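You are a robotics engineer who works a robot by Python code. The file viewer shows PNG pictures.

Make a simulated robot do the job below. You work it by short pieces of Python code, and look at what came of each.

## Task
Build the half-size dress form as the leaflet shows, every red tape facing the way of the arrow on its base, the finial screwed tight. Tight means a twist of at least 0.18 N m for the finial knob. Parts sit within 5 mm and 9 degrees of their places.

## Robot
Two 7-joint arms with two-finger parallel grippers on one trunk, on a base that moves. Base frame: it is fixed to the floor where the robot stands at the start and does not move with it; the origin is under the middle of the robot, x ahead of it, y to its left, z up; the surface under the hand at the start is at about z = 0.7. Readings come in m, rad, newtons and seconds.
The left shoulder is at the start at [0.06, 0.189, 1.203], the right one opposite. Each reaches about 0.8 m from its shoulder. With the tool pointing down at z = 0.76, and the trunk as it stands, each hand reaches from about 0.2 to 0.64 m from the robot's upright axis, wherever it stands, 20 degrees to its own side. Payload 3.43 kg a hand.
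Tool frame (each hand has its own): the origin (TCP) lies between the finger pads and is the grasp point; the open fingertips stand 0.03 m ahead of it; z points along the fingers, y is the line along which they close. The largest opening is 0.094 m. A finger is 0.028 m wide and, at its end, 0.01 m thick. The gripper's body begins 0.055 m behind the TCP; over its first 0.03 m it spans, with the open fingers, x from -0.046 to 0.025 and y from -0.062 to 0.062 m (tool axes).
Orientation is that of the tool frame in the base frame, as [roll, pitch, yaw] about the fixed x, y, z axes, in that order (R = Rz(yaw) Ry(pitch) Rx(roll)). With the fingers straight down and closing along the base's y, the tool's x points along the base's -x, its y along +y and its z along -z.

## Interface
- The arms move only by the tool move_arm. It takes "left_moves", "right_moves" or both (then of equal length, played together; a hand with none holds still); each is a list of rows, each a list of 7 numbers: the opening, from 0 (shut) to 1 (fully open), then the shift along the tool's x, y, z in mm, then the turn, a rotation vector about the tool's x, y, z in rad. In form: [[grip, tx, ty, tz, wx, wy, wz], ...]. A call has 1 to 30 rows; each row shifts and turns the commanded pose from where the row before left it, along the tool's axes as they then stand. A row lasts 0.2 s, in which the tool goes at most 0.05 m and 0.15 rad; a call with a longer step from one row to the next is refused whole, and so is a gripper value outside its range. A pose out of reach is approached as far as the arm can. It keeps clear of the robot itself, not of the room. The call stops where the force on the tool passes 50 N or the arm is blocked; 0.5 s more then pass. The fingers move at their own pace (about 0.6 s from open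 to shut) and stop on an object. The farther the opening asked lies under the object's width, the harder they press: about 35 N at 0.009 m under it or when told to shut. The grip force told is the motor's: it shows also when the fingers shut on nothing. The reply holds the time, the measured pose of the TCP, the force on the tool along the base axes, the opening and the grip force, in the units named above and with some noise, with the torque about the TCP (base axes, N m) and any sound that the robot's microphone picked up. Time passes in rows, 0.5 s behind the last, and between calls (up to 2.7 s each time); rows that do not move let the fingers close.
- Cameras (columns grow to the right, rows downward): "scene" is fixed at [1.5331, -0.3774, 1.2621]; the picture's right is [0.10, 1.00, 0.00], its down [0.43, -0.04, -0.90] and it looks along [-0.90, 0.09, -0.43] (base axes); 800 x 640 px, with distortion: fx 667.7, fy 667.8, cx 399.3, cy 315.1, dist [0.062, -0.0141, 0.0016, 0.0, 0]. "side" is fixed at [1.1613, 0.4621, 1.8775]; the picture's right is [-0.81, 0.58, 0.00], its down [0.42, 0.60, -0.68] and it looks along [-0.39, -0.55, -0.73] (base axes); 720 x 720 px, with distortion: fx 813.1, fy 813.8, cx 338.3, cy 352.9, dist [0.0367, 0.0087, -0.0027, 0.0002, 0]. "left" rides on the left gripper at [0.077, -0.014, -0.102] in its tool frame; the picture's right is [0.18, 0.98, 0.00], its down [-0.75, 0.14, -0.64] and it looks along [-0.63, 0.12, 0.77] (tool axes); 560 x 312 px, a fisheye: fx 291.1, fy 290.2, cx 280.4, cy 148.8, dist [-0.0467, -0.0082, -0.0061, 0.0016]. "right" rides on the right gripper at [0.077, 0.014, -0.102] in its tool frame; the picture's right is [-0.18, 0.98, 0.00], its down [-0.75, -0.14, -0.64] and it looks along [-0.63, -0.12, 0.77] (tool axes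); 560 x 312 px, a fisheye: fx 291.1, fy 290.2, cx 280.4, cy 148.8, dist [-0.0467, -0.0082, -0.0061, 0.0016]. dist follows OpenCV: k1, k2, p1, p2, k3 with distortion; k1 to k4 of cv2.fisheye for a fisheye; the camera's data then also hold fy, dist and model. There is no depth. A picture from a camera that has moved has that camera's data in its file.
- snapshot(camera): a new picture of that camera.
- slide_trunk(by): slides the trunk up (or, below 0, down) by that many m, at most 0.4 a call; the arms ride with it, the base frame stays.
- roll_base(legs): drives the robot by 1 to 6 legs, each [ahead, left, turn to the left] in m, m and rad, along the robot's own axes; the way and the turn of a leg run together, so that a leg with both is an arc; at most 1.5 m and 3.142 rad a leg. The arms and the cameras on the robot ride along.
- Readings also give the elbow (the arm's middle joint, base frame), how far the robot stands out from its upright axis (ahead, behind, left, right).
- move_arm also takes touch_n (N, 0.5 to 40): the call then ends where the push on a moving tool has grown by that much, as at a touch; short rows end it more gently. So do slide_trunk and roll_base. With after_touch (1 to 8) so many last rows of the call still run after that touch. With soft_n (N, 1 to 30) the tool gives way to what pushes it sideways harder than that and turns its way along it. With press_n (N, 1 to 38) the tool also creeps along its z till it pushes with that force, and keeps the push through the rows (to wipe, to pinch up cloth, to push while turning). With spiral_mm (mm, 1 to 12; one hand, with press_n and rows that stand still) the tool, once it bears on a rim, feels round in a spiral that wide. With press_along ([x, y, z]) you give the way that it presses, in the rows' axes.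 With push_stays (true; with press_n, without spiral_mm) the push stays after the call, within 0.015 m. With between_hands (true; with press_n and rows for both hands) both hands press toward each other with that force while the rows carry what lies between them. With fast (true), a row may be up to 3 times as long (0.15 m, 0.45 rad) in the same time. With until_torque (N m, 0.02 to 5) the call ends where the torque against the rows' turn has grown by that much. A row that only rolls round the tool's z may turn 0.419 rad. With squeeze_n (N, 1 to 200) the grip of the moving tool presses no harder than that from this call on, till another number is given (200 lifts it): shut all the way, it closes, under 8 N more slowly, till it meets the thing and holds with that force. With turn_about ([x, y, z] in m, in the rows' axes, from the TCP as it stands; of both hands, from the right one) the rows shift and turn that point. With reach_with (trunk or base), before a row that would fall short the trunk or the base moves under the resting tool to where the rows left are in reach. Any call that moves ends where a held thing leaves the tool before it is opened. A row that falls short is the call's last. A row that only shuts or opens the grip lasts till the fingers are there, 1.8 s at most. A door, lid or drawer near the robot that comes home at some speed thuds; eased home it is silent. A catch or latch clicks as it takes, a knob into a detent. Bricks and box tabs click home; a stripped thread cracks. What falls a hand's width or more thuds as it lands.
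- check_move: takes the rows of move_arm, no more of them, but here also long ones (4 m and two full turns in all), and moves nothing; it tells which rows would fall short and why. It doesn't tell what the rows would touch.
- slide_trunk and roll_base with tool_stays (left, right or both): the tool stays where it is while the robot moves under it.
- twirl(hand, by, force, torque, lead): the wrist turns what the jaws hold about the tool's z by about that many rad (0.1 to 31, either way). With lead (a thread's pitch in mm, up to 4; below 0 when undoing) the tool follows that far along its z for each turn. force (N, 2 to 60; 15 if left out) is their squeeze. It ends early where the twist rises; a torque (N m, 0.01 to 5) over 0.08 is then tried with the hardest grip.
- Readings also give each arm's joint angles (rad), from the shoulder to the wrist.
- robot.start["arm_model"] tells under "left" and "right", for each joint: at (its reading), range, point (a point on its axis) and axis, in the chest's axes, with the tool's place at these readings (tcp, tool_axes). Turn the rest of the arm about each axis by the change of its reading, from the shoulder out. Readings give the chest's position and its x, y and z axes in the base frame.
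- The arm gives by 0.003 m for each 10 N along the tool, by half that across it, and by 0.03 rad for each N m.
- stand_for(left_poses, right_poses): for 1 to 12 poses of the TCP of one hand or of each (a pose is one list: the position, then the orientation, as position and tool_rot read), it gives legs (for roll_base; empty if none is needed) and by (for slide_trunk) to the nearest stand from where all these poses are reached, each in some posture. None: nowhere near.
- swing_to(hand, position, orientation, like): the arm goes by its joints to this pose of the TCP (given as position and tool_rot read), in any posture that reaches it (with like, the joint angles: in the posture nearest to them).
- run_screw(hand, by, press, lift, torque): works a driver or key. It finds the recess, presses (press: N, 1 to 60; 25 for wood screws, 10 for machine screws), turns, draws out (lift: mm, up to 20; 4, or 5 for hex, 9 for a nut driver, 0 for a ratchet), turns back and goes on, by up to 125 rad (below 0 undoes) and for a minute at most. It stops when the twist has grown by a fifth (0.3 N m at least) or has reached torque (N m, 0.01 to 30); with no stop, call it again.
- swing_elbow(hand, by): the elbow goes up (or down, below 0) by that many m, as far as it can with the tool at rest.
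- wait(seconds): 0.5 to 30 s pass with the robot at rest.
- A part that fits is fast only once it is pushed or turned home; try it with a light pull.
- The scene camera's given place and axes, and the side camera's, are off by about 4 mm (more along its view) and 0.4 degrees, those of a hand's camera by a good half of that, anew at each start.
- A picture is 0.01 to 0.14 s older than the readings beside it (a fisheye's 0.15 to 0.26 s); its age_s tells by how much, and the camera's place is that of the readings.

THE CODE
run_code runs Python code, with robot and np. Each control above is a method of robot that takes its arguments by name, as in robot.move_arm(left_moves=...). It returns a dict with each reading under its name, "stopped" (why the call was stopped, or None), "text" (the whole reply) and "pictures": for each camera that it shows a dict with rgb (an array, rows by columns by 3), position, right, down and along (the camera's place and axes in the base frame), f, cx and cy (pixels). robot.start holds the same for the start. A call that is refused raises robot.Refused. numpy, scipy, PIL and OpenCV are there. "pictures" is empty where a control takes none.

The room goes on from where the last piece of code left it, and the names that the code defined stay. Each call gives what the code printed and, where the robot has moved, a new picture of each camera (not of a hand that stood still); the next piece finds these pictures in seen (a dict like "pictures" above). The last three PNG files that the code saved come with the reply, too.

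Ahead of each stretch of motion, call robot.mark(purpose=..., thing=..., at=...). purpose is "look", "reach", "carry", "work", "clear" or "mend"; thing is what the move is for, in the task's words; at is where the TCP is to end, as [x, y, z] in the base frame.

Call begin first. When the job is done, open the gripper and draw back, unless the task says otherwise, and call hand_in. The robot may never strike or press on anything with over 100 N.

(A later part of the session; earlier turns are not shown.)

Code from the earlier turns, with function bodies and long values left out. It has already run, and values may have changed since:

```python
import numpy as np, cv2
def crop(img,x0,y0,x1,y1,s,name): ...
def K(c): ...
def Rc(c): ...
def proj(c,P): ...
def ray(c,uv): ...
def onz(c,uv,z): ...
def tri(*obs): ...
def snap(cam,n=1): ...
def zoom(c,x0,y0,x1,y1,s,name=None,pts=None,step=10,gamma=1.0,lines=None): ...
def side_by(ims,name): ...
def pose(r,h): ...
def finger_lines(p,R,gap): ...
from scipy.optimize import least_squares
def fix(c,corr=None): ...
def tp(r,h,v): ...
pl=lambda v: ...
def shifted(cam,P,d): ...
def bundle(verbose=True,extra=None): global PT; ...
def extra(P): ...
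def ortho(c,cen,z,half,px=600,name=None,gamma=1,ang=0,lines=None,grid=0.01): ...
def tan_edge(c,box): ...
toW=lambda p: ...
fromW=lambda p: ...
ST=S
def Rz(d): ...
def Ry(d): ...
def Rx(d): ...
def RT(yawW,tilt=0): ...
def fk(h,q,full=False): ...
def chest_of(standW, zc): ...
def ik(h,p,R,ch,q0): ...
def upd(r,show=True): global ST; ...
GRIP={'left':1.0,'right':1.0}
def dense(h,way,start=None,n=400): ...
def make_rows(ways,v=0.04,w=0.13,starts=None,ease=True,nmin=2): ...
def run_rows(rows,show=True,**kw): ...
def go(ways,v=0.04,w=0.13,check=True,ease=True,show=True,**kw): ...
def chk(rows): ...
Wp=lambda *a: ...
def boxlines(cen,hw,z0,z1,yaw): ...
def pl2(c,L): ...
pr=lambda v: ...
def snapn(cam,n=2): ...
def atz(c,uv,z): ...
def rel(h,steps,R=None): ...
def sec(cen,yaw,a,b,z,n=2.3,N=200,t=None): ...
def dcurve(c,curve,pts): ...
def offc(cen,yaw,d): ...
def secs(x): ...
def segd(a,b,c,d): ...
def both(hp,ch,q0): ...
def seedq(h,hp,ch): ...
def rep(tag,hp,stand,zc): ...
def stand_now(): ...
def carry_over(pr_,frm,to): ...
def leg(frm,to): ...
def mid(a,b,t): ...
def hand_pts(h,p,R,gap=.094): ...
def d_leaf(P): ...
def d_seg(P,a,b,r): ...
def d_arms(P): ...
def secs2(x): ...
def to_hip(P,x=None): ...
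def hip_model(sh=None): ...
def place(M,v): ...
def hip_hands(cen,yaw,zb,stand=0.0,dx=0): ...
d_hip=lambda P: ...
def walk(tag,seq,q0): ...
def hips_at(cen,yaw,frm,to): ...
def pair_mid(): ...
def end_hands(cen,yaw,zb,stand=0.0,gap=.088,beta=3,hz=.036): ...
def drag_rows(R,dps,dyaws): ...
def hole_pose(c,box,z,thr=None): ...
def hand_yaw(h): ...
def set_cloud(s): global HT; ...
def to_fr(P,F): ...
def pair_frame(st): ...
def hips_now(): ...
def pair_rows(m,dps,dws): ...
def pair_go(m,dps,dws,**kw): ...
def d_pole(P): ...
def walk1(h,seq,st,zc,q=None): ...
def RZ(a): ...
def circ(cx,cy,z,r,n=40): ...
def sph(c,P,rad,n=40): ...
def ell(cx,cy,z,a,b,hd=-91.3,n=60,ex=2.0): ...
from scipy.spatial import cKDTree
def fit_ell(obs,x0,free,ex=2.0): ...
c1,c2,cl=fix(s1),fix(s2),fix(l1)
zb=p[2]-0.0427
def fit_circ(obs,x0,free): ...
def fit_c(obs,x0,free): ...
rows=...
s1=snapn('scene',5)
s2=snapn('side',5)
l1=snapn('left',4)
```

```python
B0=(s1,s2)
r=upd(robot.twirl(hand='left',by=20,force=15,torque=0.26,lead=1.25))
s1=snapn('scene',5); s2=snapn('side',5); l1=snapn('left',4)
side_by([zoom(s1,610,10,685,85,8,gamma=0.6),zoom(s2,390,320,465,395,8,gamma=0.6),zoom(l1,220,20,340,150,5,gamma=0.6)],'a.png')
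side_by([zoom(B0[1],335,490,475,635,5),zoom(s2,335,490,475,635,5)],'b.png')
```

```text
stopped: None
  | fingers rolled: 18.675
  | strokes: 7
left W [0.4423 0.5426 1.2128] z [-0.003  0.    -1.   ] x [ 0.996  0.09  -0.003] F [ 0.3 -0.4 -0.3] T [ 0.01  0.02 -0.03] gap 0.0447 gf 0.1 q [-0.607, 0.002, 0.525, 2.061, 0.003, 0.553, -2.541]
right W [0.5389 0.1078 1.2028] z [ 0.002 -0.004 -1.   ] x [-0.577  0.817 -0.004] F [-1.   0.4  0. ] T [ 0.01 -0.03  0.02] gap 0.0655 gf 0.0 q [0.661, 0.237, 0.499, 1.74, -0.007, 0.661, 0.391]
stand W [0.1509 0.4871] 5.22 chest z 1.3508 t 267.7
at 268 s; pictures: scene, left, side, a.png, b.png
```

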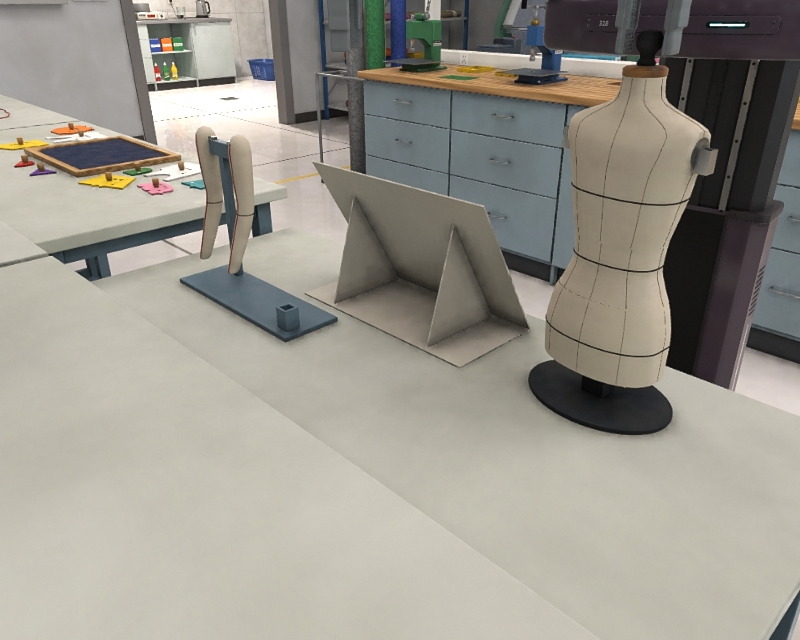

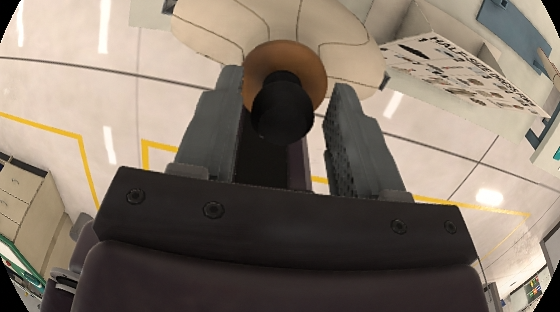

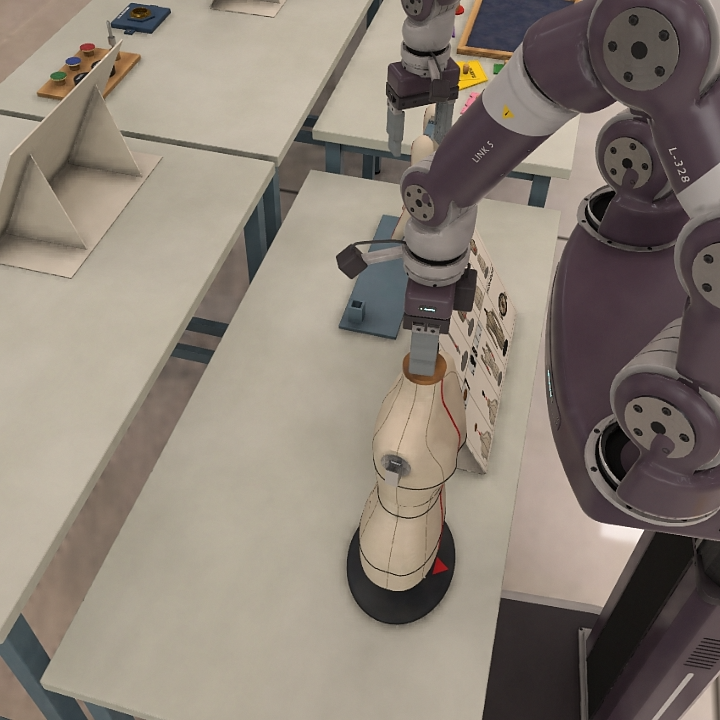

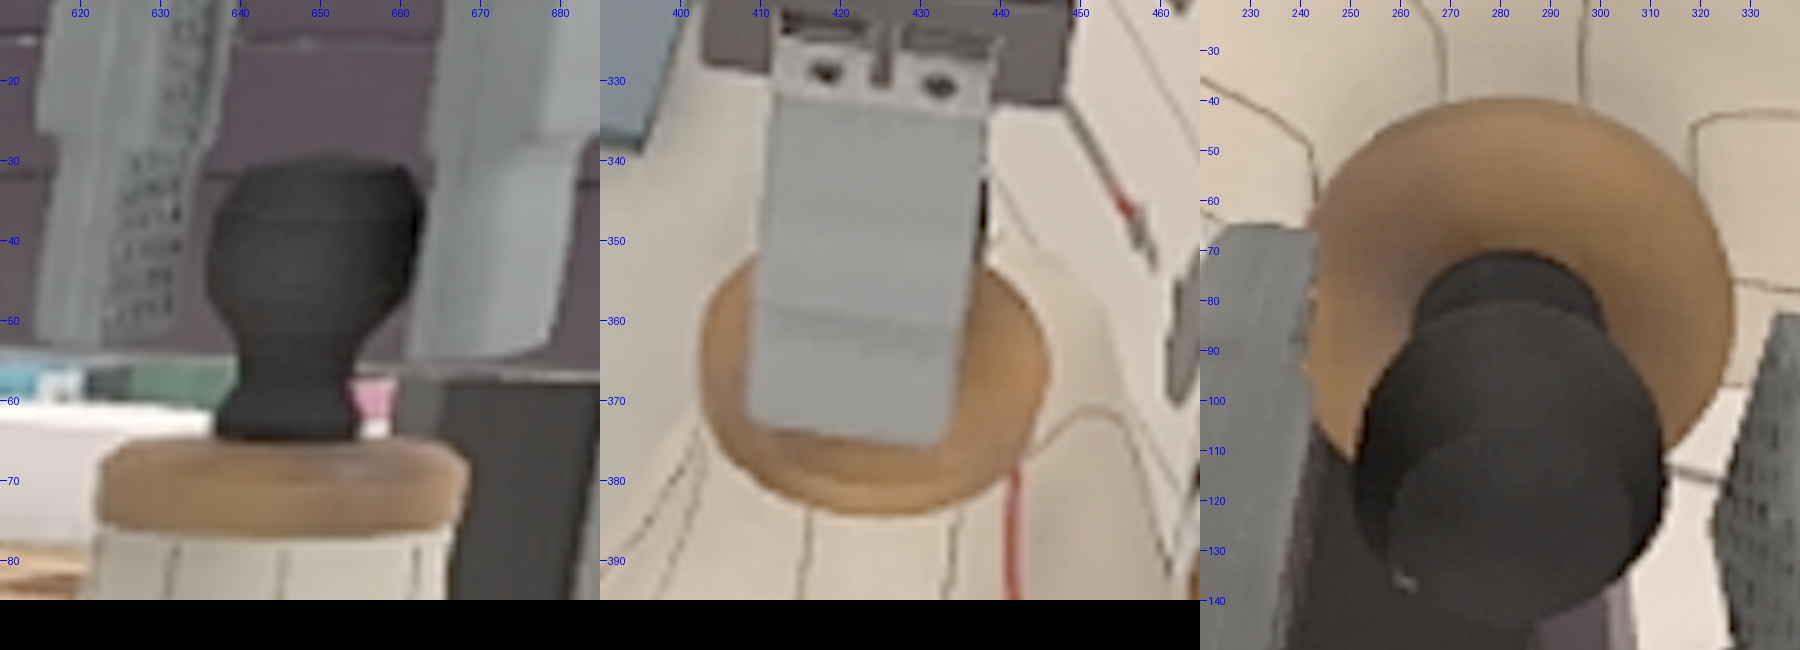

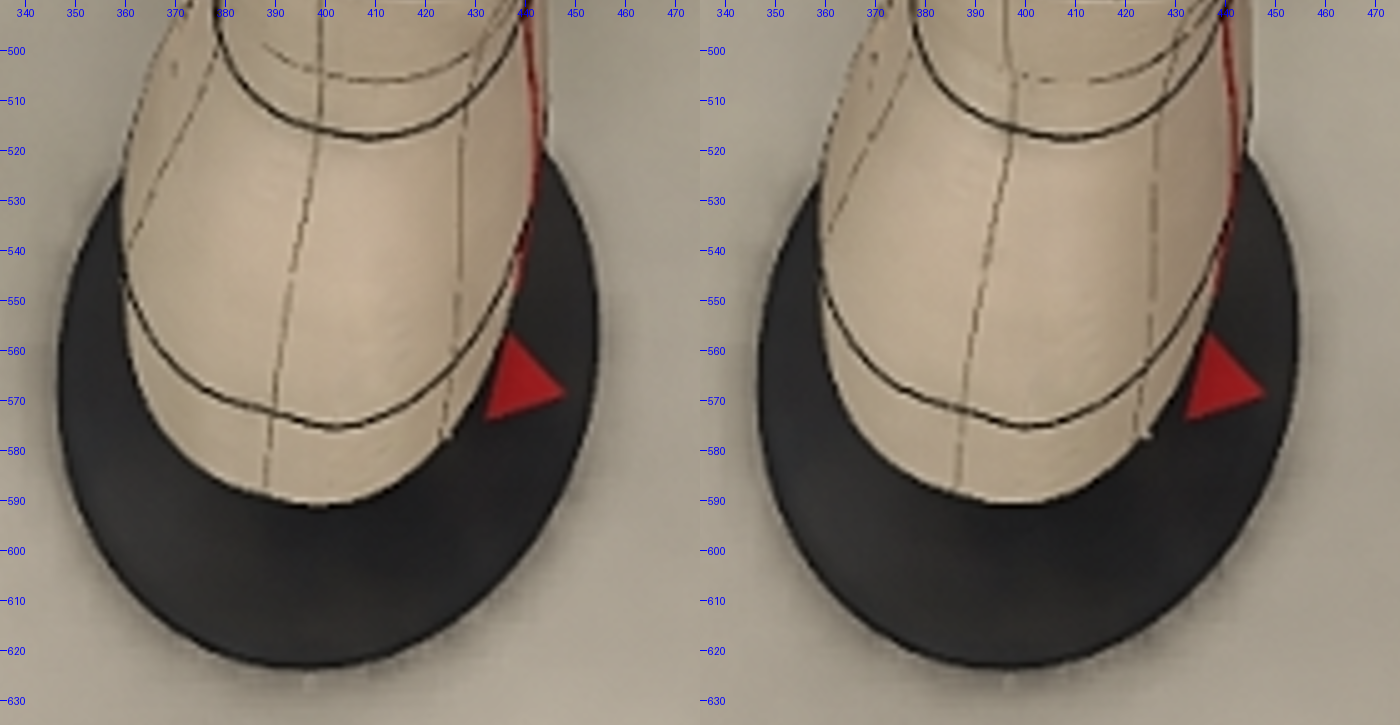

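```python
print(r['text']); print({k:v for k,v in r.items() if k not in('text','pictures') and not k.startswith(('left_','right_','chest'))})
```

```text
time: 267.7
left_position: [0.7, -0.0023, 1.2128]
left_tool_rot: [-3.141, 0.003, -0.8]
left_ft_force: [-0.1, -0.5, -0.3]
left_mean force: [-0.03, 0.09, -0.28]
left_ft_torque: [0.02, 0.0, -0.03]
left_finger_gap: 0.0447
left_finger_force: 0.1
left_joint angles: [-0.607, 0.002, 0.525, 2.061, 0.003, 0.553, -2.541]
left_elbow: [0.6758, 0.1683, 1.6283]
right_position: [0.4229, -0.351, 1.2028]
right_tool_rot: [-3.141, 0.004, 1.296]
right_ft_force: [-0.3, 1.0, 0.0]
right_mean force: [-0.07, -0.01, -0.13]
right_ft_torque: [-0.02, -0.03, 0.02]
right_finger_gap: 0.0655
right_finger_force: 0.0
right_joint angles: [0.661, 0.237, 0.499, 1.74, -0.007, 0.661, 0.391]
right_elbow: [0.4037, -0.1556, 1.5991]
trunk travel left (down, up): [-0.924, 0.066]
robot x, y, heading: [0.4735, 0.1893, -0.799]
stands out: [0.403, 0.243, 0.279, 0.467]
chest position: [0.4769, 0.1859, 1.3508]
chest axes: [[0.6977, -0.7164, -0.0009], [0.7164, 0.6977, 0.001], [-0.0001, -0.0013, 1.0]]
fingers rolled: 18.675
strokes: 7
{'stopped': None, 'time': 267.7, 'trunk travel left (down, up)': [-0.924, 0.066], 'robot x, y, heading': [0.4735, 0.1893, -0.799], 'stands out': [0.403, 0.243, 0.279, 0.467], 'fingers rolled': 18.675, 'strokes': 7}
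at 268 s; pictures: none, as the robot has not moved
```

```python
r=upd(robot.twirl(hand='left',by=6,force=15,torque=0.26,lead=1.25))
s1=snapn('scene',5); s2=snapn('side',5); l1=snapn('left',4)
side_by([zoom(s1,610,10,685,85,8,gamma=0.6),zoom(s2,390,320,465,395,8,gamma=0.6),zoom(l1,220,20,340,150,5,gamma=0.6)],'a.png')
side_by([zoom(B0[1],335,420,475,635,4),zoom(s2,335,420,475,635,4)],'b.png')
```

```text
stopped: the twist at the wrist rose to the torque asked for
  | fingers rolled: 3.997
  | strokes: 5
  | stopped: the twist at the wrist rose to the torque asked for
left W [0.4431 0.5427 1.2112] z [-0.015  0.002 -1.   ] x [-0.95   0.311  0.015] F [0.3 0.1 0.6] T [ 0.01 -0.02  0.01] gap 0.0451 gf 0.1 q [-0.602, 0.016, 0.518, 2.059, 0.012, 0.56, 0.183]
right W [0.539  0.1077 1.2028] z [ 0.002 -0.004 -1.   ] x [-0.577  0.817 -0.004] F [ 0.7 -0.1 -0.6] T [0.03 0.   0.01] gap 0.0655 gf 0.2 q [0.661, 0.237, 0.499, 1.74, -0.007, 0.661, 0.391]
stand W [0.1509 0.4871] 5.22 chest z 1.3508 t 307.4
at 307 s; pictures: scene, left, side, a.png, b.png
```

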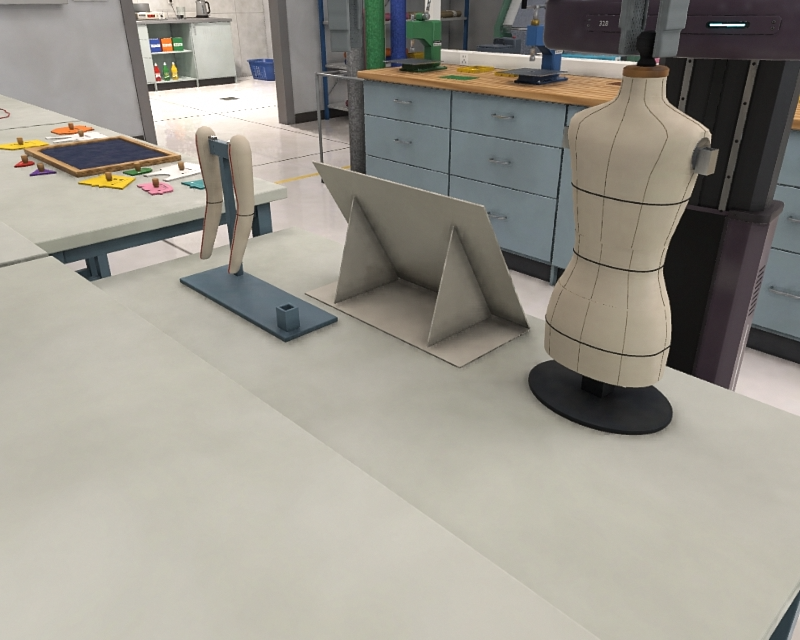

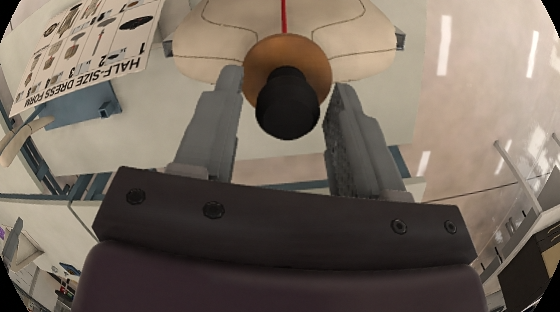

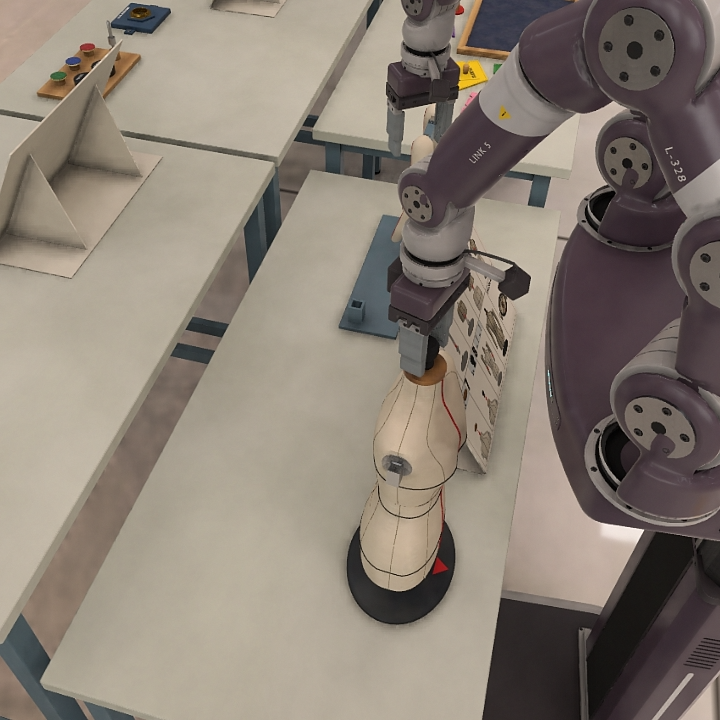

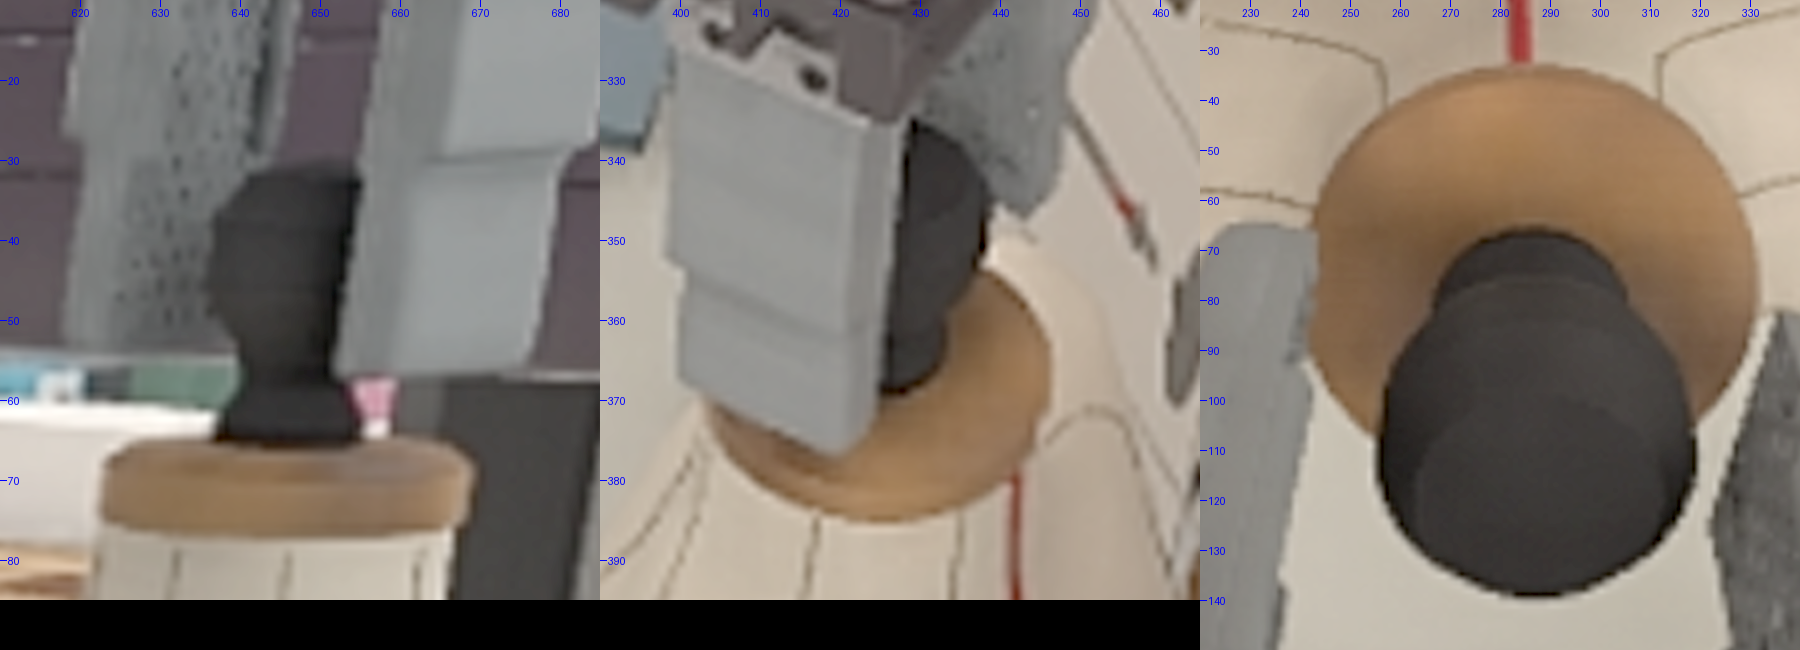

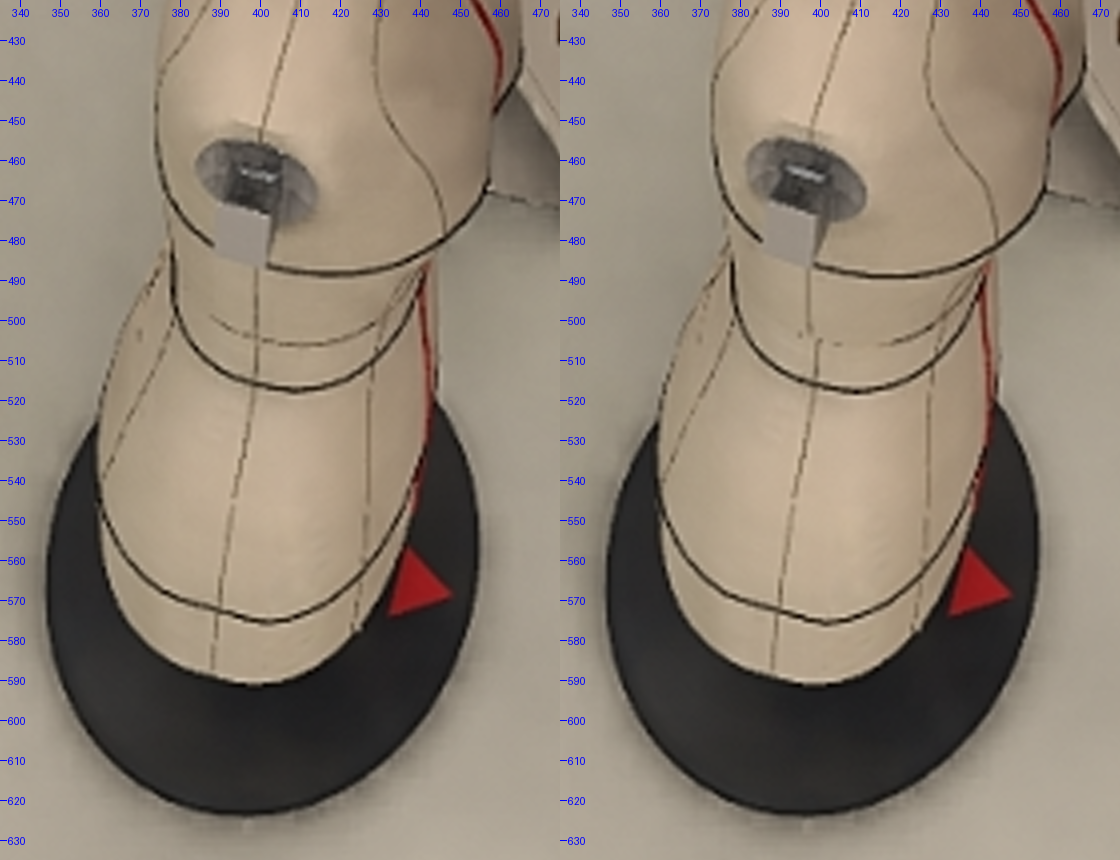

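```python
c1,c2,cl=fix(s1),fix(s2),fix(l1); SOCKPIC=(c1,c2,cl)
side_by([zoom(c1,680,125,730,185,12,gamma=0.7,step=5),zoom(c2,372,445,422,495,14,gamma=0.7,step=5),zoom(c1,550,115,590,165,12,gamma=0.7,step=5)],'a.png')
side_by([zoom(cl,155,40,205,90,14,step=5),zoom(cl,375,15,425,65,14,step=5)],'b.png')
for st2 in ([0.151,-0.11,0],[0.16,-0.10,0]):
  for zc in (1.25,1.35):
    print(st2,zc)
    q=walk1('left',[(Wp(0.5747,-0.2983,1.16),RT(90)),(Wp(0.5747,-0.2983,1.06),RT(90)),(Wp(0.5747,-0.2983,1.005),RT(90))],st2,zc,np.array([-0.9,0.8,0.3,1.2,0,0.7,2.3]))
    q=walk1('right',[(Wp(0.5745,-0.1738,1.10),RT(-90)),(Wp(0.5745,-0.1738,1.005),RT(-90))],st2,zc,np.array([-0.3,0.6,0.4,1.5,0,0.6,1.9]))
```

```text
[0.151, -0.11, 0] 1.25
left [ 0.575 -0.298  1.16 ] [-0.8   0.87 -0.21  1.41  0.    0.96  2.37] 0.0029 0.120 elbow [ 0.38 -0.1   1.46]
left [ 0.575 -0.298  1.06 ] [-0.8   1.08 -0.17  1.29  0.    0.95  2.37] 0.0000 0.000 elbow [ 0.41 -0.13  1.4 ]
left [ 0.575 -0.298  1.005] [-0.8   1.17 -0.14  1.26  0.    0.85  2.37] 0.0000 0.000 elbow [ 0.42 -0.14  1.36]
right [ 0.574 -0.174  1.1  ] [-0.33  0.35  0.39  1.71  0.    0.68  1.89] 0.0000 0.000 elbow [ 0.39 -0.24  1.49]
right [ 0.574 -0.174  1.005] [-0.33  0.54  0.5   1.65  0.    0.45  1.89] 0.0000 0.000 elbow [ 0.43 -0.22  1.44]
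[0.151, -0.11, 0] 1.35
left [ 0.575 -0.298  1.16 ] [-0.8   0.97  0.07  1.15  0.    0.96  2.37] 0.0000 0.000 elbow [ 0.41 -0.12  1.49]
left [ 0.575 -0.298  1.06 ] [-0.8   1.16  0.12  1.06  0.    0.8   2.37] 0.0000 0.000 elbow [ 0.42 -0.14  1.43]
left [ 0.575 -0.298  1.005] [-0.8   1.3   0.12  0.97  0.    0.76  2.37] 0.0000 0.000 elbow [ 0.43 -0.15  1.38]
right [ 0.574 -0.174  1.1  ] [-0.33  0.55  0.5   1.64  0.    0.44  1.89] 0.0000 0.000 elbow [ 0.43 -0.22  1.53]
right [ 0.574 -0.174  1.005] [-0.33  0.8   0.56  1.5   0.01  0.28  1.89] 0.0000 0.000 elbow [ 0.47 -0.21  1.46]
[0.16, -0.1, 0] 1.25
left [ 0.575 -0.298  1.16 ] [-0.83  0.87 -0.21  1.41  0.    0.96  2.4 ] 0.0030 0.122 elbow [ 0.38 -0.09  1.46]
left [ 0.575 -0.298  1.06 ] [-0.83  1.09 -0.17  1.28  0.    0.95  2.4 ] 0.0000 0.000 elbow [ 0.41 -0.12  1.39]
left [ 0.575 -0.298  1.005] [-0.83  1.18 -0.14  1.25  0.    0.85  2.4 ] 0.0000 0.000 elbow [ 0.42 -0.13  1.36]
right [ 0.574 -0.174  1.1  ] [-0.31  0.32  0.41  1.76  0.    0.66  1.88] 0.0000 0.000 elbow [ 0.39 -0.23  1.5 ]
right [ 0.574 -0.174  1.005] [-0.31  0.51  0.52  1.69  0.    0.42  1.88] 0.0000 0.000 elbow [ 0.44 -0.22  1.44]
[0.16, -0.1, 0] 1.35
left [ 0.575 -0.298  1.16 ] [-0.83  0.99  0.02  1.17  0.    0.96  2.4 ] 0.0000 0.000 elbow [ 0.41 -0.12  1.49]
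left [ 0.575 -0.298  1.06 ] [-0.83  1.18  0.07  1.09  0.    0.8   2.4 ] 0.0000 0.000 elbow [ 0.43 -0.14  1.43]
left [ 0.575 -0.298  1.005] [-0.83  1.33  0.07  0.99  0.    0.76  2.4 ] 0.0000 0.000 elbow [ 0.43 -0.14  1.38]
right [ 0.574 -0.174  1.1  ] [-0.31  0.52  0.52  1.69  0.    0.41  1.88] 0.0000 0.000 elbow [ 0.44 -0.22  1.54]
right [ 0.574 -0.174  1.005] [-0.31  0.78  0.58  1.53  0.01  0.25  1.87] 0.0000 0.000 elbow [ 0.48 -0.2   1.46]
at 307 s; pictures: a.png, b.png
```

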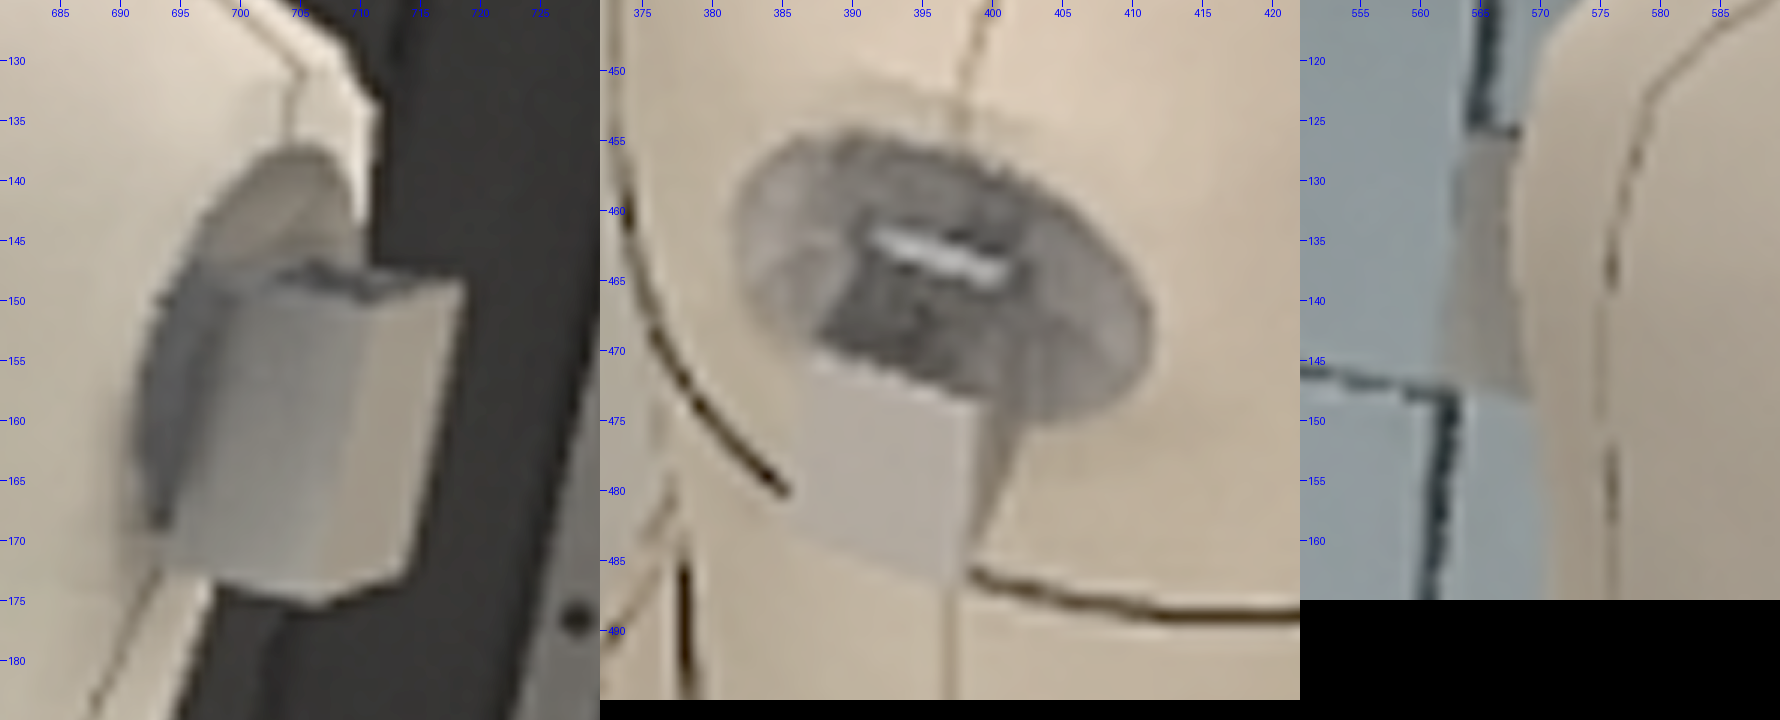

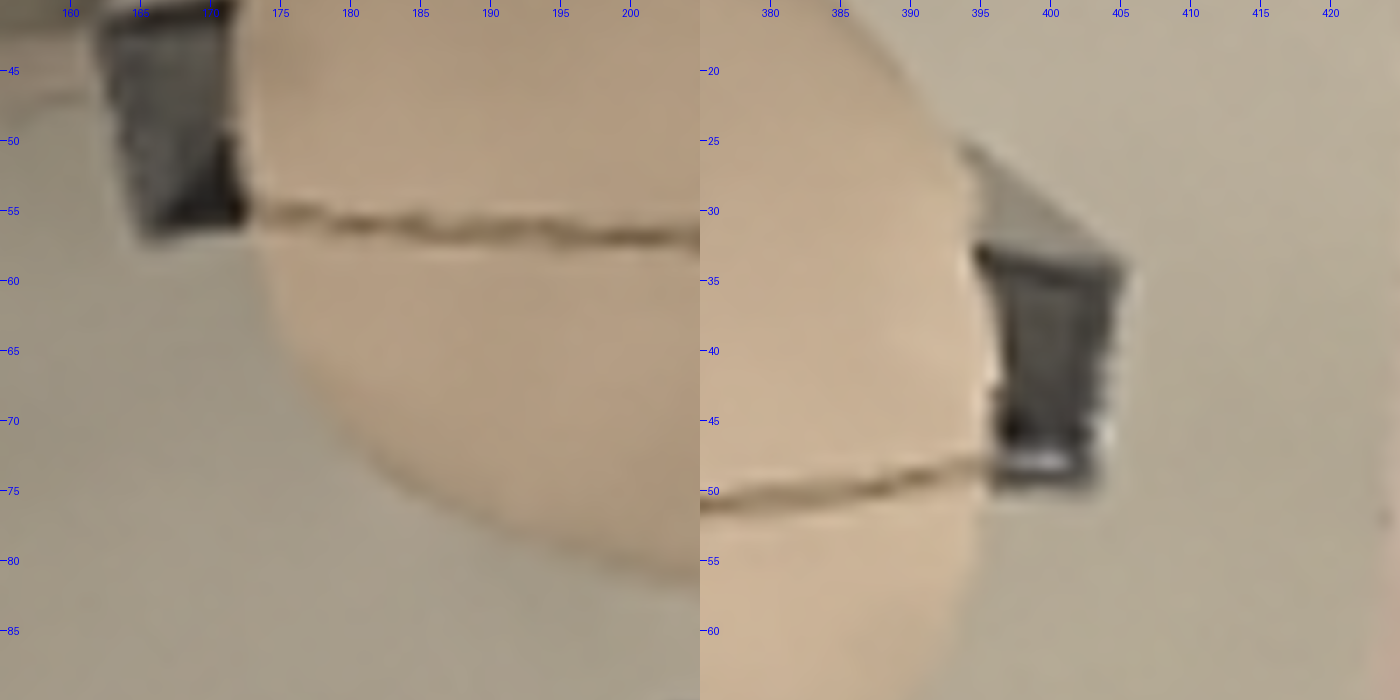

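```python
A,e=tri((c1,(711,150.3)),(c2,(387.2,469.5)),(cl,(403.7,50.0))); A=toW(A); print('L back',A,e)
B,e=tri((c1,(718.8,148.3)),(c2,(399.6,473.5)),(cl,(405.3,33.6))); B=toW(B); print('L front',B,e)
C,e=tri((c1,(713.7,172.8)),(c2,(397.8,487))); print('L front bottom',toW(C),e)
print('inner',toW(onz(c2,[(390.5,460.3),(403,464)],(A[2]+B[2])/2)))
D,e=tri((c1,(563.6,126.5)),(cl,(165,57.3))); D=toW(D); print('R back',D,e)
print('R',toW(onz(cl,[(161.7,42.3),(165,57.3)],(A[2]+B[2])/2)))
print('L',toW(onz(cl,[(405.3,33.6),(403.7,50.0)],(A[2]+B[2])/2)))
```

```text
L back [0.4573 0.6471 1.0869] [0.0012, 0.001, 0.0019]
L front [0.4418 0.6486 1.0868] [0.0006, 0.0013, 0.0016]
L front bottom [0.4435 0.6488 1.0589] [0.0, 0.0]
inner [[0.4575 0.6331 1.0869]
 [0.4421 0.6343 1.0869]]
R back [0.4376 0.4393 1.0854] [0.001, 0.001]
R [[0.4221 0.4422 1.0869]
 [0.4366 0.4411 1.0869]]
L [[0.4403 0.6492 1.0869]
 [0.4558 0.6482 1.0869]]
at 307 s; pictures: none, as the robot has not moved
```

```python
st=stand_now(); RACK=np.array([0.151,-0.11,0.0])
pl,Rl=carry_over((Wp(0.562,-0.265,1.14),RT(90)),RACK,st); print(toW(pl))
pw=toW(pose(ST,'left')[0])
ways={'left':[(Wp(pw[0],pw[1],1.235),RT(-18),0.55),(Wp(pw[0]+0.002,pw[1]-0.002,1.262),RT(-14),0.6),(Wp(0.50,0.48,1.255),RT(25),0.65),(Wp(0.55,0.41,1.20),RT(70),0.65),(pl,Rl,0.65)]}
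rows,poses=make_rows(ways,0.04,0.135); chk(rows)
q=walk1('left',poses['left'][::3],st,1.35,np.array(ST['left_joint angles']))
print(leg(st,RACK))
```

```text
[0.5743 0.3701 1.14  ]
17 rows: every row is in reach
left [0.443 0.543 1.233] [-0.6  -0.01  0.48  2.05  0.    0.63  0.19] 0.0000 0.000 elbow [0.28 0.63 1.64]
left [0.465 0.52  1.26 ] [-0.63  0.04  0.41  1.93 -0.    0.76  0.59] 0.0000 0.000 elbow [0.28 0.63 1.64]
left [0.501 0.479 1.255] [-0.67  0.21  0.37  1.74  0.    0.82  1.03] 0.0000 0.000 elbow [0.32 0.6  1.62]
left [0.528 0.443 1.233] [-0.71  0.38  0.35  1.59  0.    0.83  1.47] 0.0000 0.000 elbow [0.35 0.57 1.59]
left [0.552 0.407 1.197] [-0.74  0.57  0.32  1.42  0.    0.83  1.91] 0.0000 0.000 elbow [0.37 0.54 1.56]
left [0.572 0.374 1.146] [-0.77  0.78  0.29  1.24  0.    0.83  2.3 ] 0.0000 0.000 elbow [0.4  0.51 1.51]
[-0.027073227885753007, -0.5967017286738666, -0.09111791851710797]
at 307 s; pictures: scene, side
```

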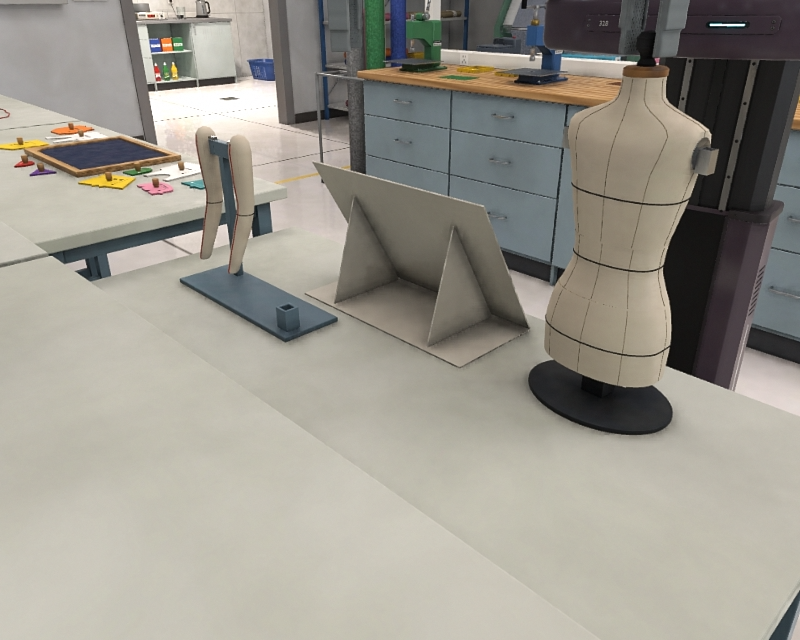

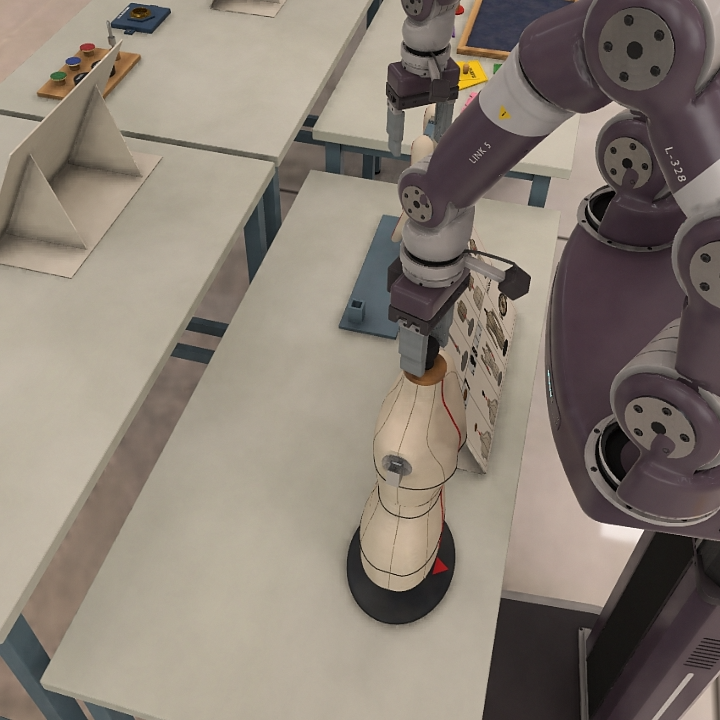

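```python
GRIP['left']=0.52
robot.mark(purpose='clear',thing='finial',at=pl.tolist())
rows,poses=make_rows(ways,0.04,0.135); print([round(x[0],2) for x in rows['left']])
r=run_rows(rows)
if not r['stopped']:
    robot.mark(purpose='reach',thing='arms',at=Wp(0.562,-0.265,1.14).tolist())
    r=upd(robot.roll_base(legs=[leg(stand_now(),RACK)]))
```

```text
[0.55, 0.6, 0.61, 0.62, 0.63, 0.64, 0.65, 0.65, 0.65, 0.65, 0.65, 0.65, 0.65, 0.65, 0.65, 0.65, 0.65]
stopped: None
  | left joints allow a turn about the tool's z of: [5.236, -0.524]
left W [0.5737 0.3716 1.1417] z [-0.001 -0.    -1.   ] x [ 0.089 -0.996 -0.   ] F [ 0.7 -0.1  0.1] T [ 0.01 -0.01 -0.01] gap 0.0614 gf 0.1 q [-0.782, 0.766, 0.318, 1.25, 0.003, 0.805, 2.347]
right W [0.539  0.1077 1.2028] z [ 0.002 -0.004 -1.   ] x [-0.577  0.817 -0.004] F [-0.6 -0.6 -0.1] T [-0.02  0.02  0.03] gap 0.0655 gf 0.0 q [0.661, 0.234, 0.501, 1.744, -0.007, 0.66, 0.393]
stand W [0.1509 0.4871] 5.22 chest z 1.3505 t 312.0
stopped: None
left W [ 0.5571 -0.2679  1.1413] z [-0.002  0.    -1.   ] x [-0.01 -1.   -0.  ] F [ 0.1 -0.3 -0.3] T [-0.02  0.    0.01] gap 0.0614 gf 0.0 q [-0.782, 0.766, 0.318, 1.251, 0.003, 0.805, 2.347]
right W [ 0.4985 -0.5262  1.2021] z [-0.    -0.005 -1.   ] x [-0.495  0.869 -0.004] F [0.3 0.3 0.2] T [-0.03 -0.01  0.03] gap 0.0655 gf 0.0 q [0.661, 0.234, 0.499, 1.742, -0.007, 0.66, 0.393]
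stand W [ 0.1511 -0.1105] -0.39 chest z 1.3516 t 316.1
at 316 s; pictures: scene, right, left, side
```

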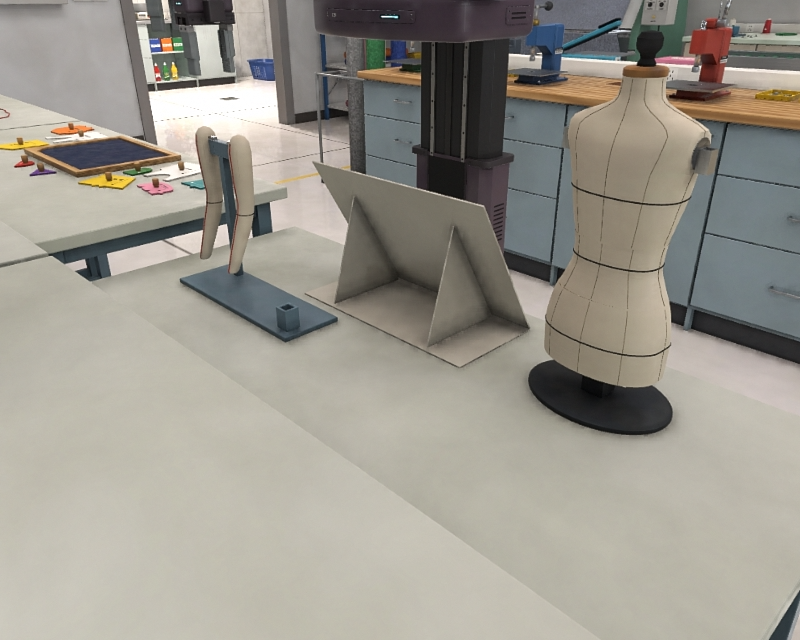

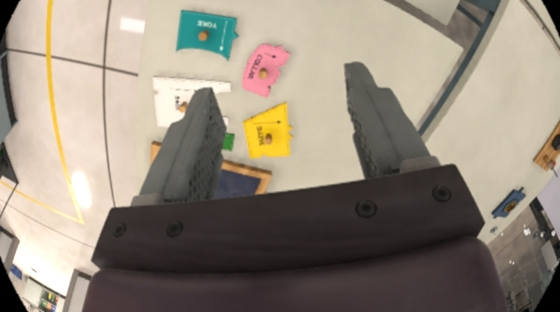

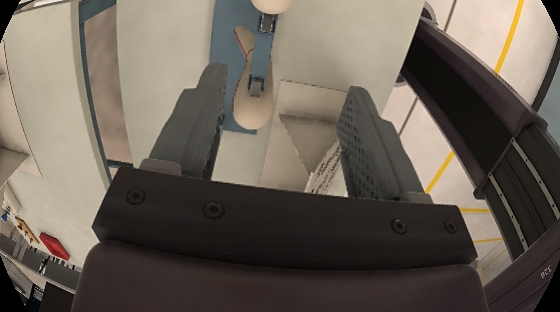

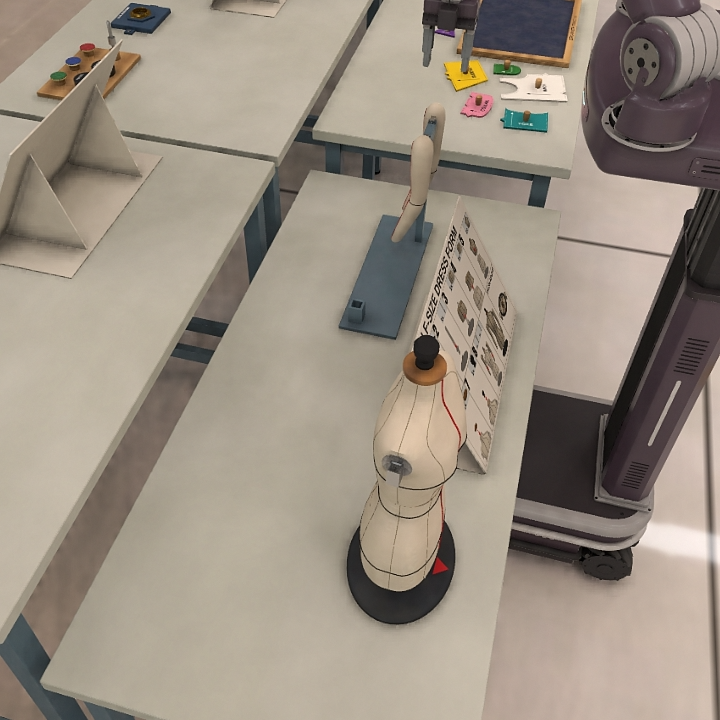

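```python
s1=snapn('scene',6); s2=snapn('side',6); l1=snapn('left',6); c1,c2,cl=fix(s1),fix(s2),fix(l1); RACKPIC=(c1,c2,cl)
N=np.array([0.5745,-0.1738,0.992]); F=np.array([0.5747,-0.2983,0.992])
def ln(c): return [proj(c,sph(c,Wp(*N),0.019)),proj(c,sph(c,Wp(*F),0.019))]
zoom(cl,220,0,305,135,9,'a.png',lines=ln(cl),step=5)
side_by([zoom(c1,188,118,262,182,12,lines=ln(c1),step=5),zoom(c2,400,95,455,170,11,lines=ln(c2),step=5)],'b.png')
```

```text
at 316 s; pictures: a.png, b.png
```

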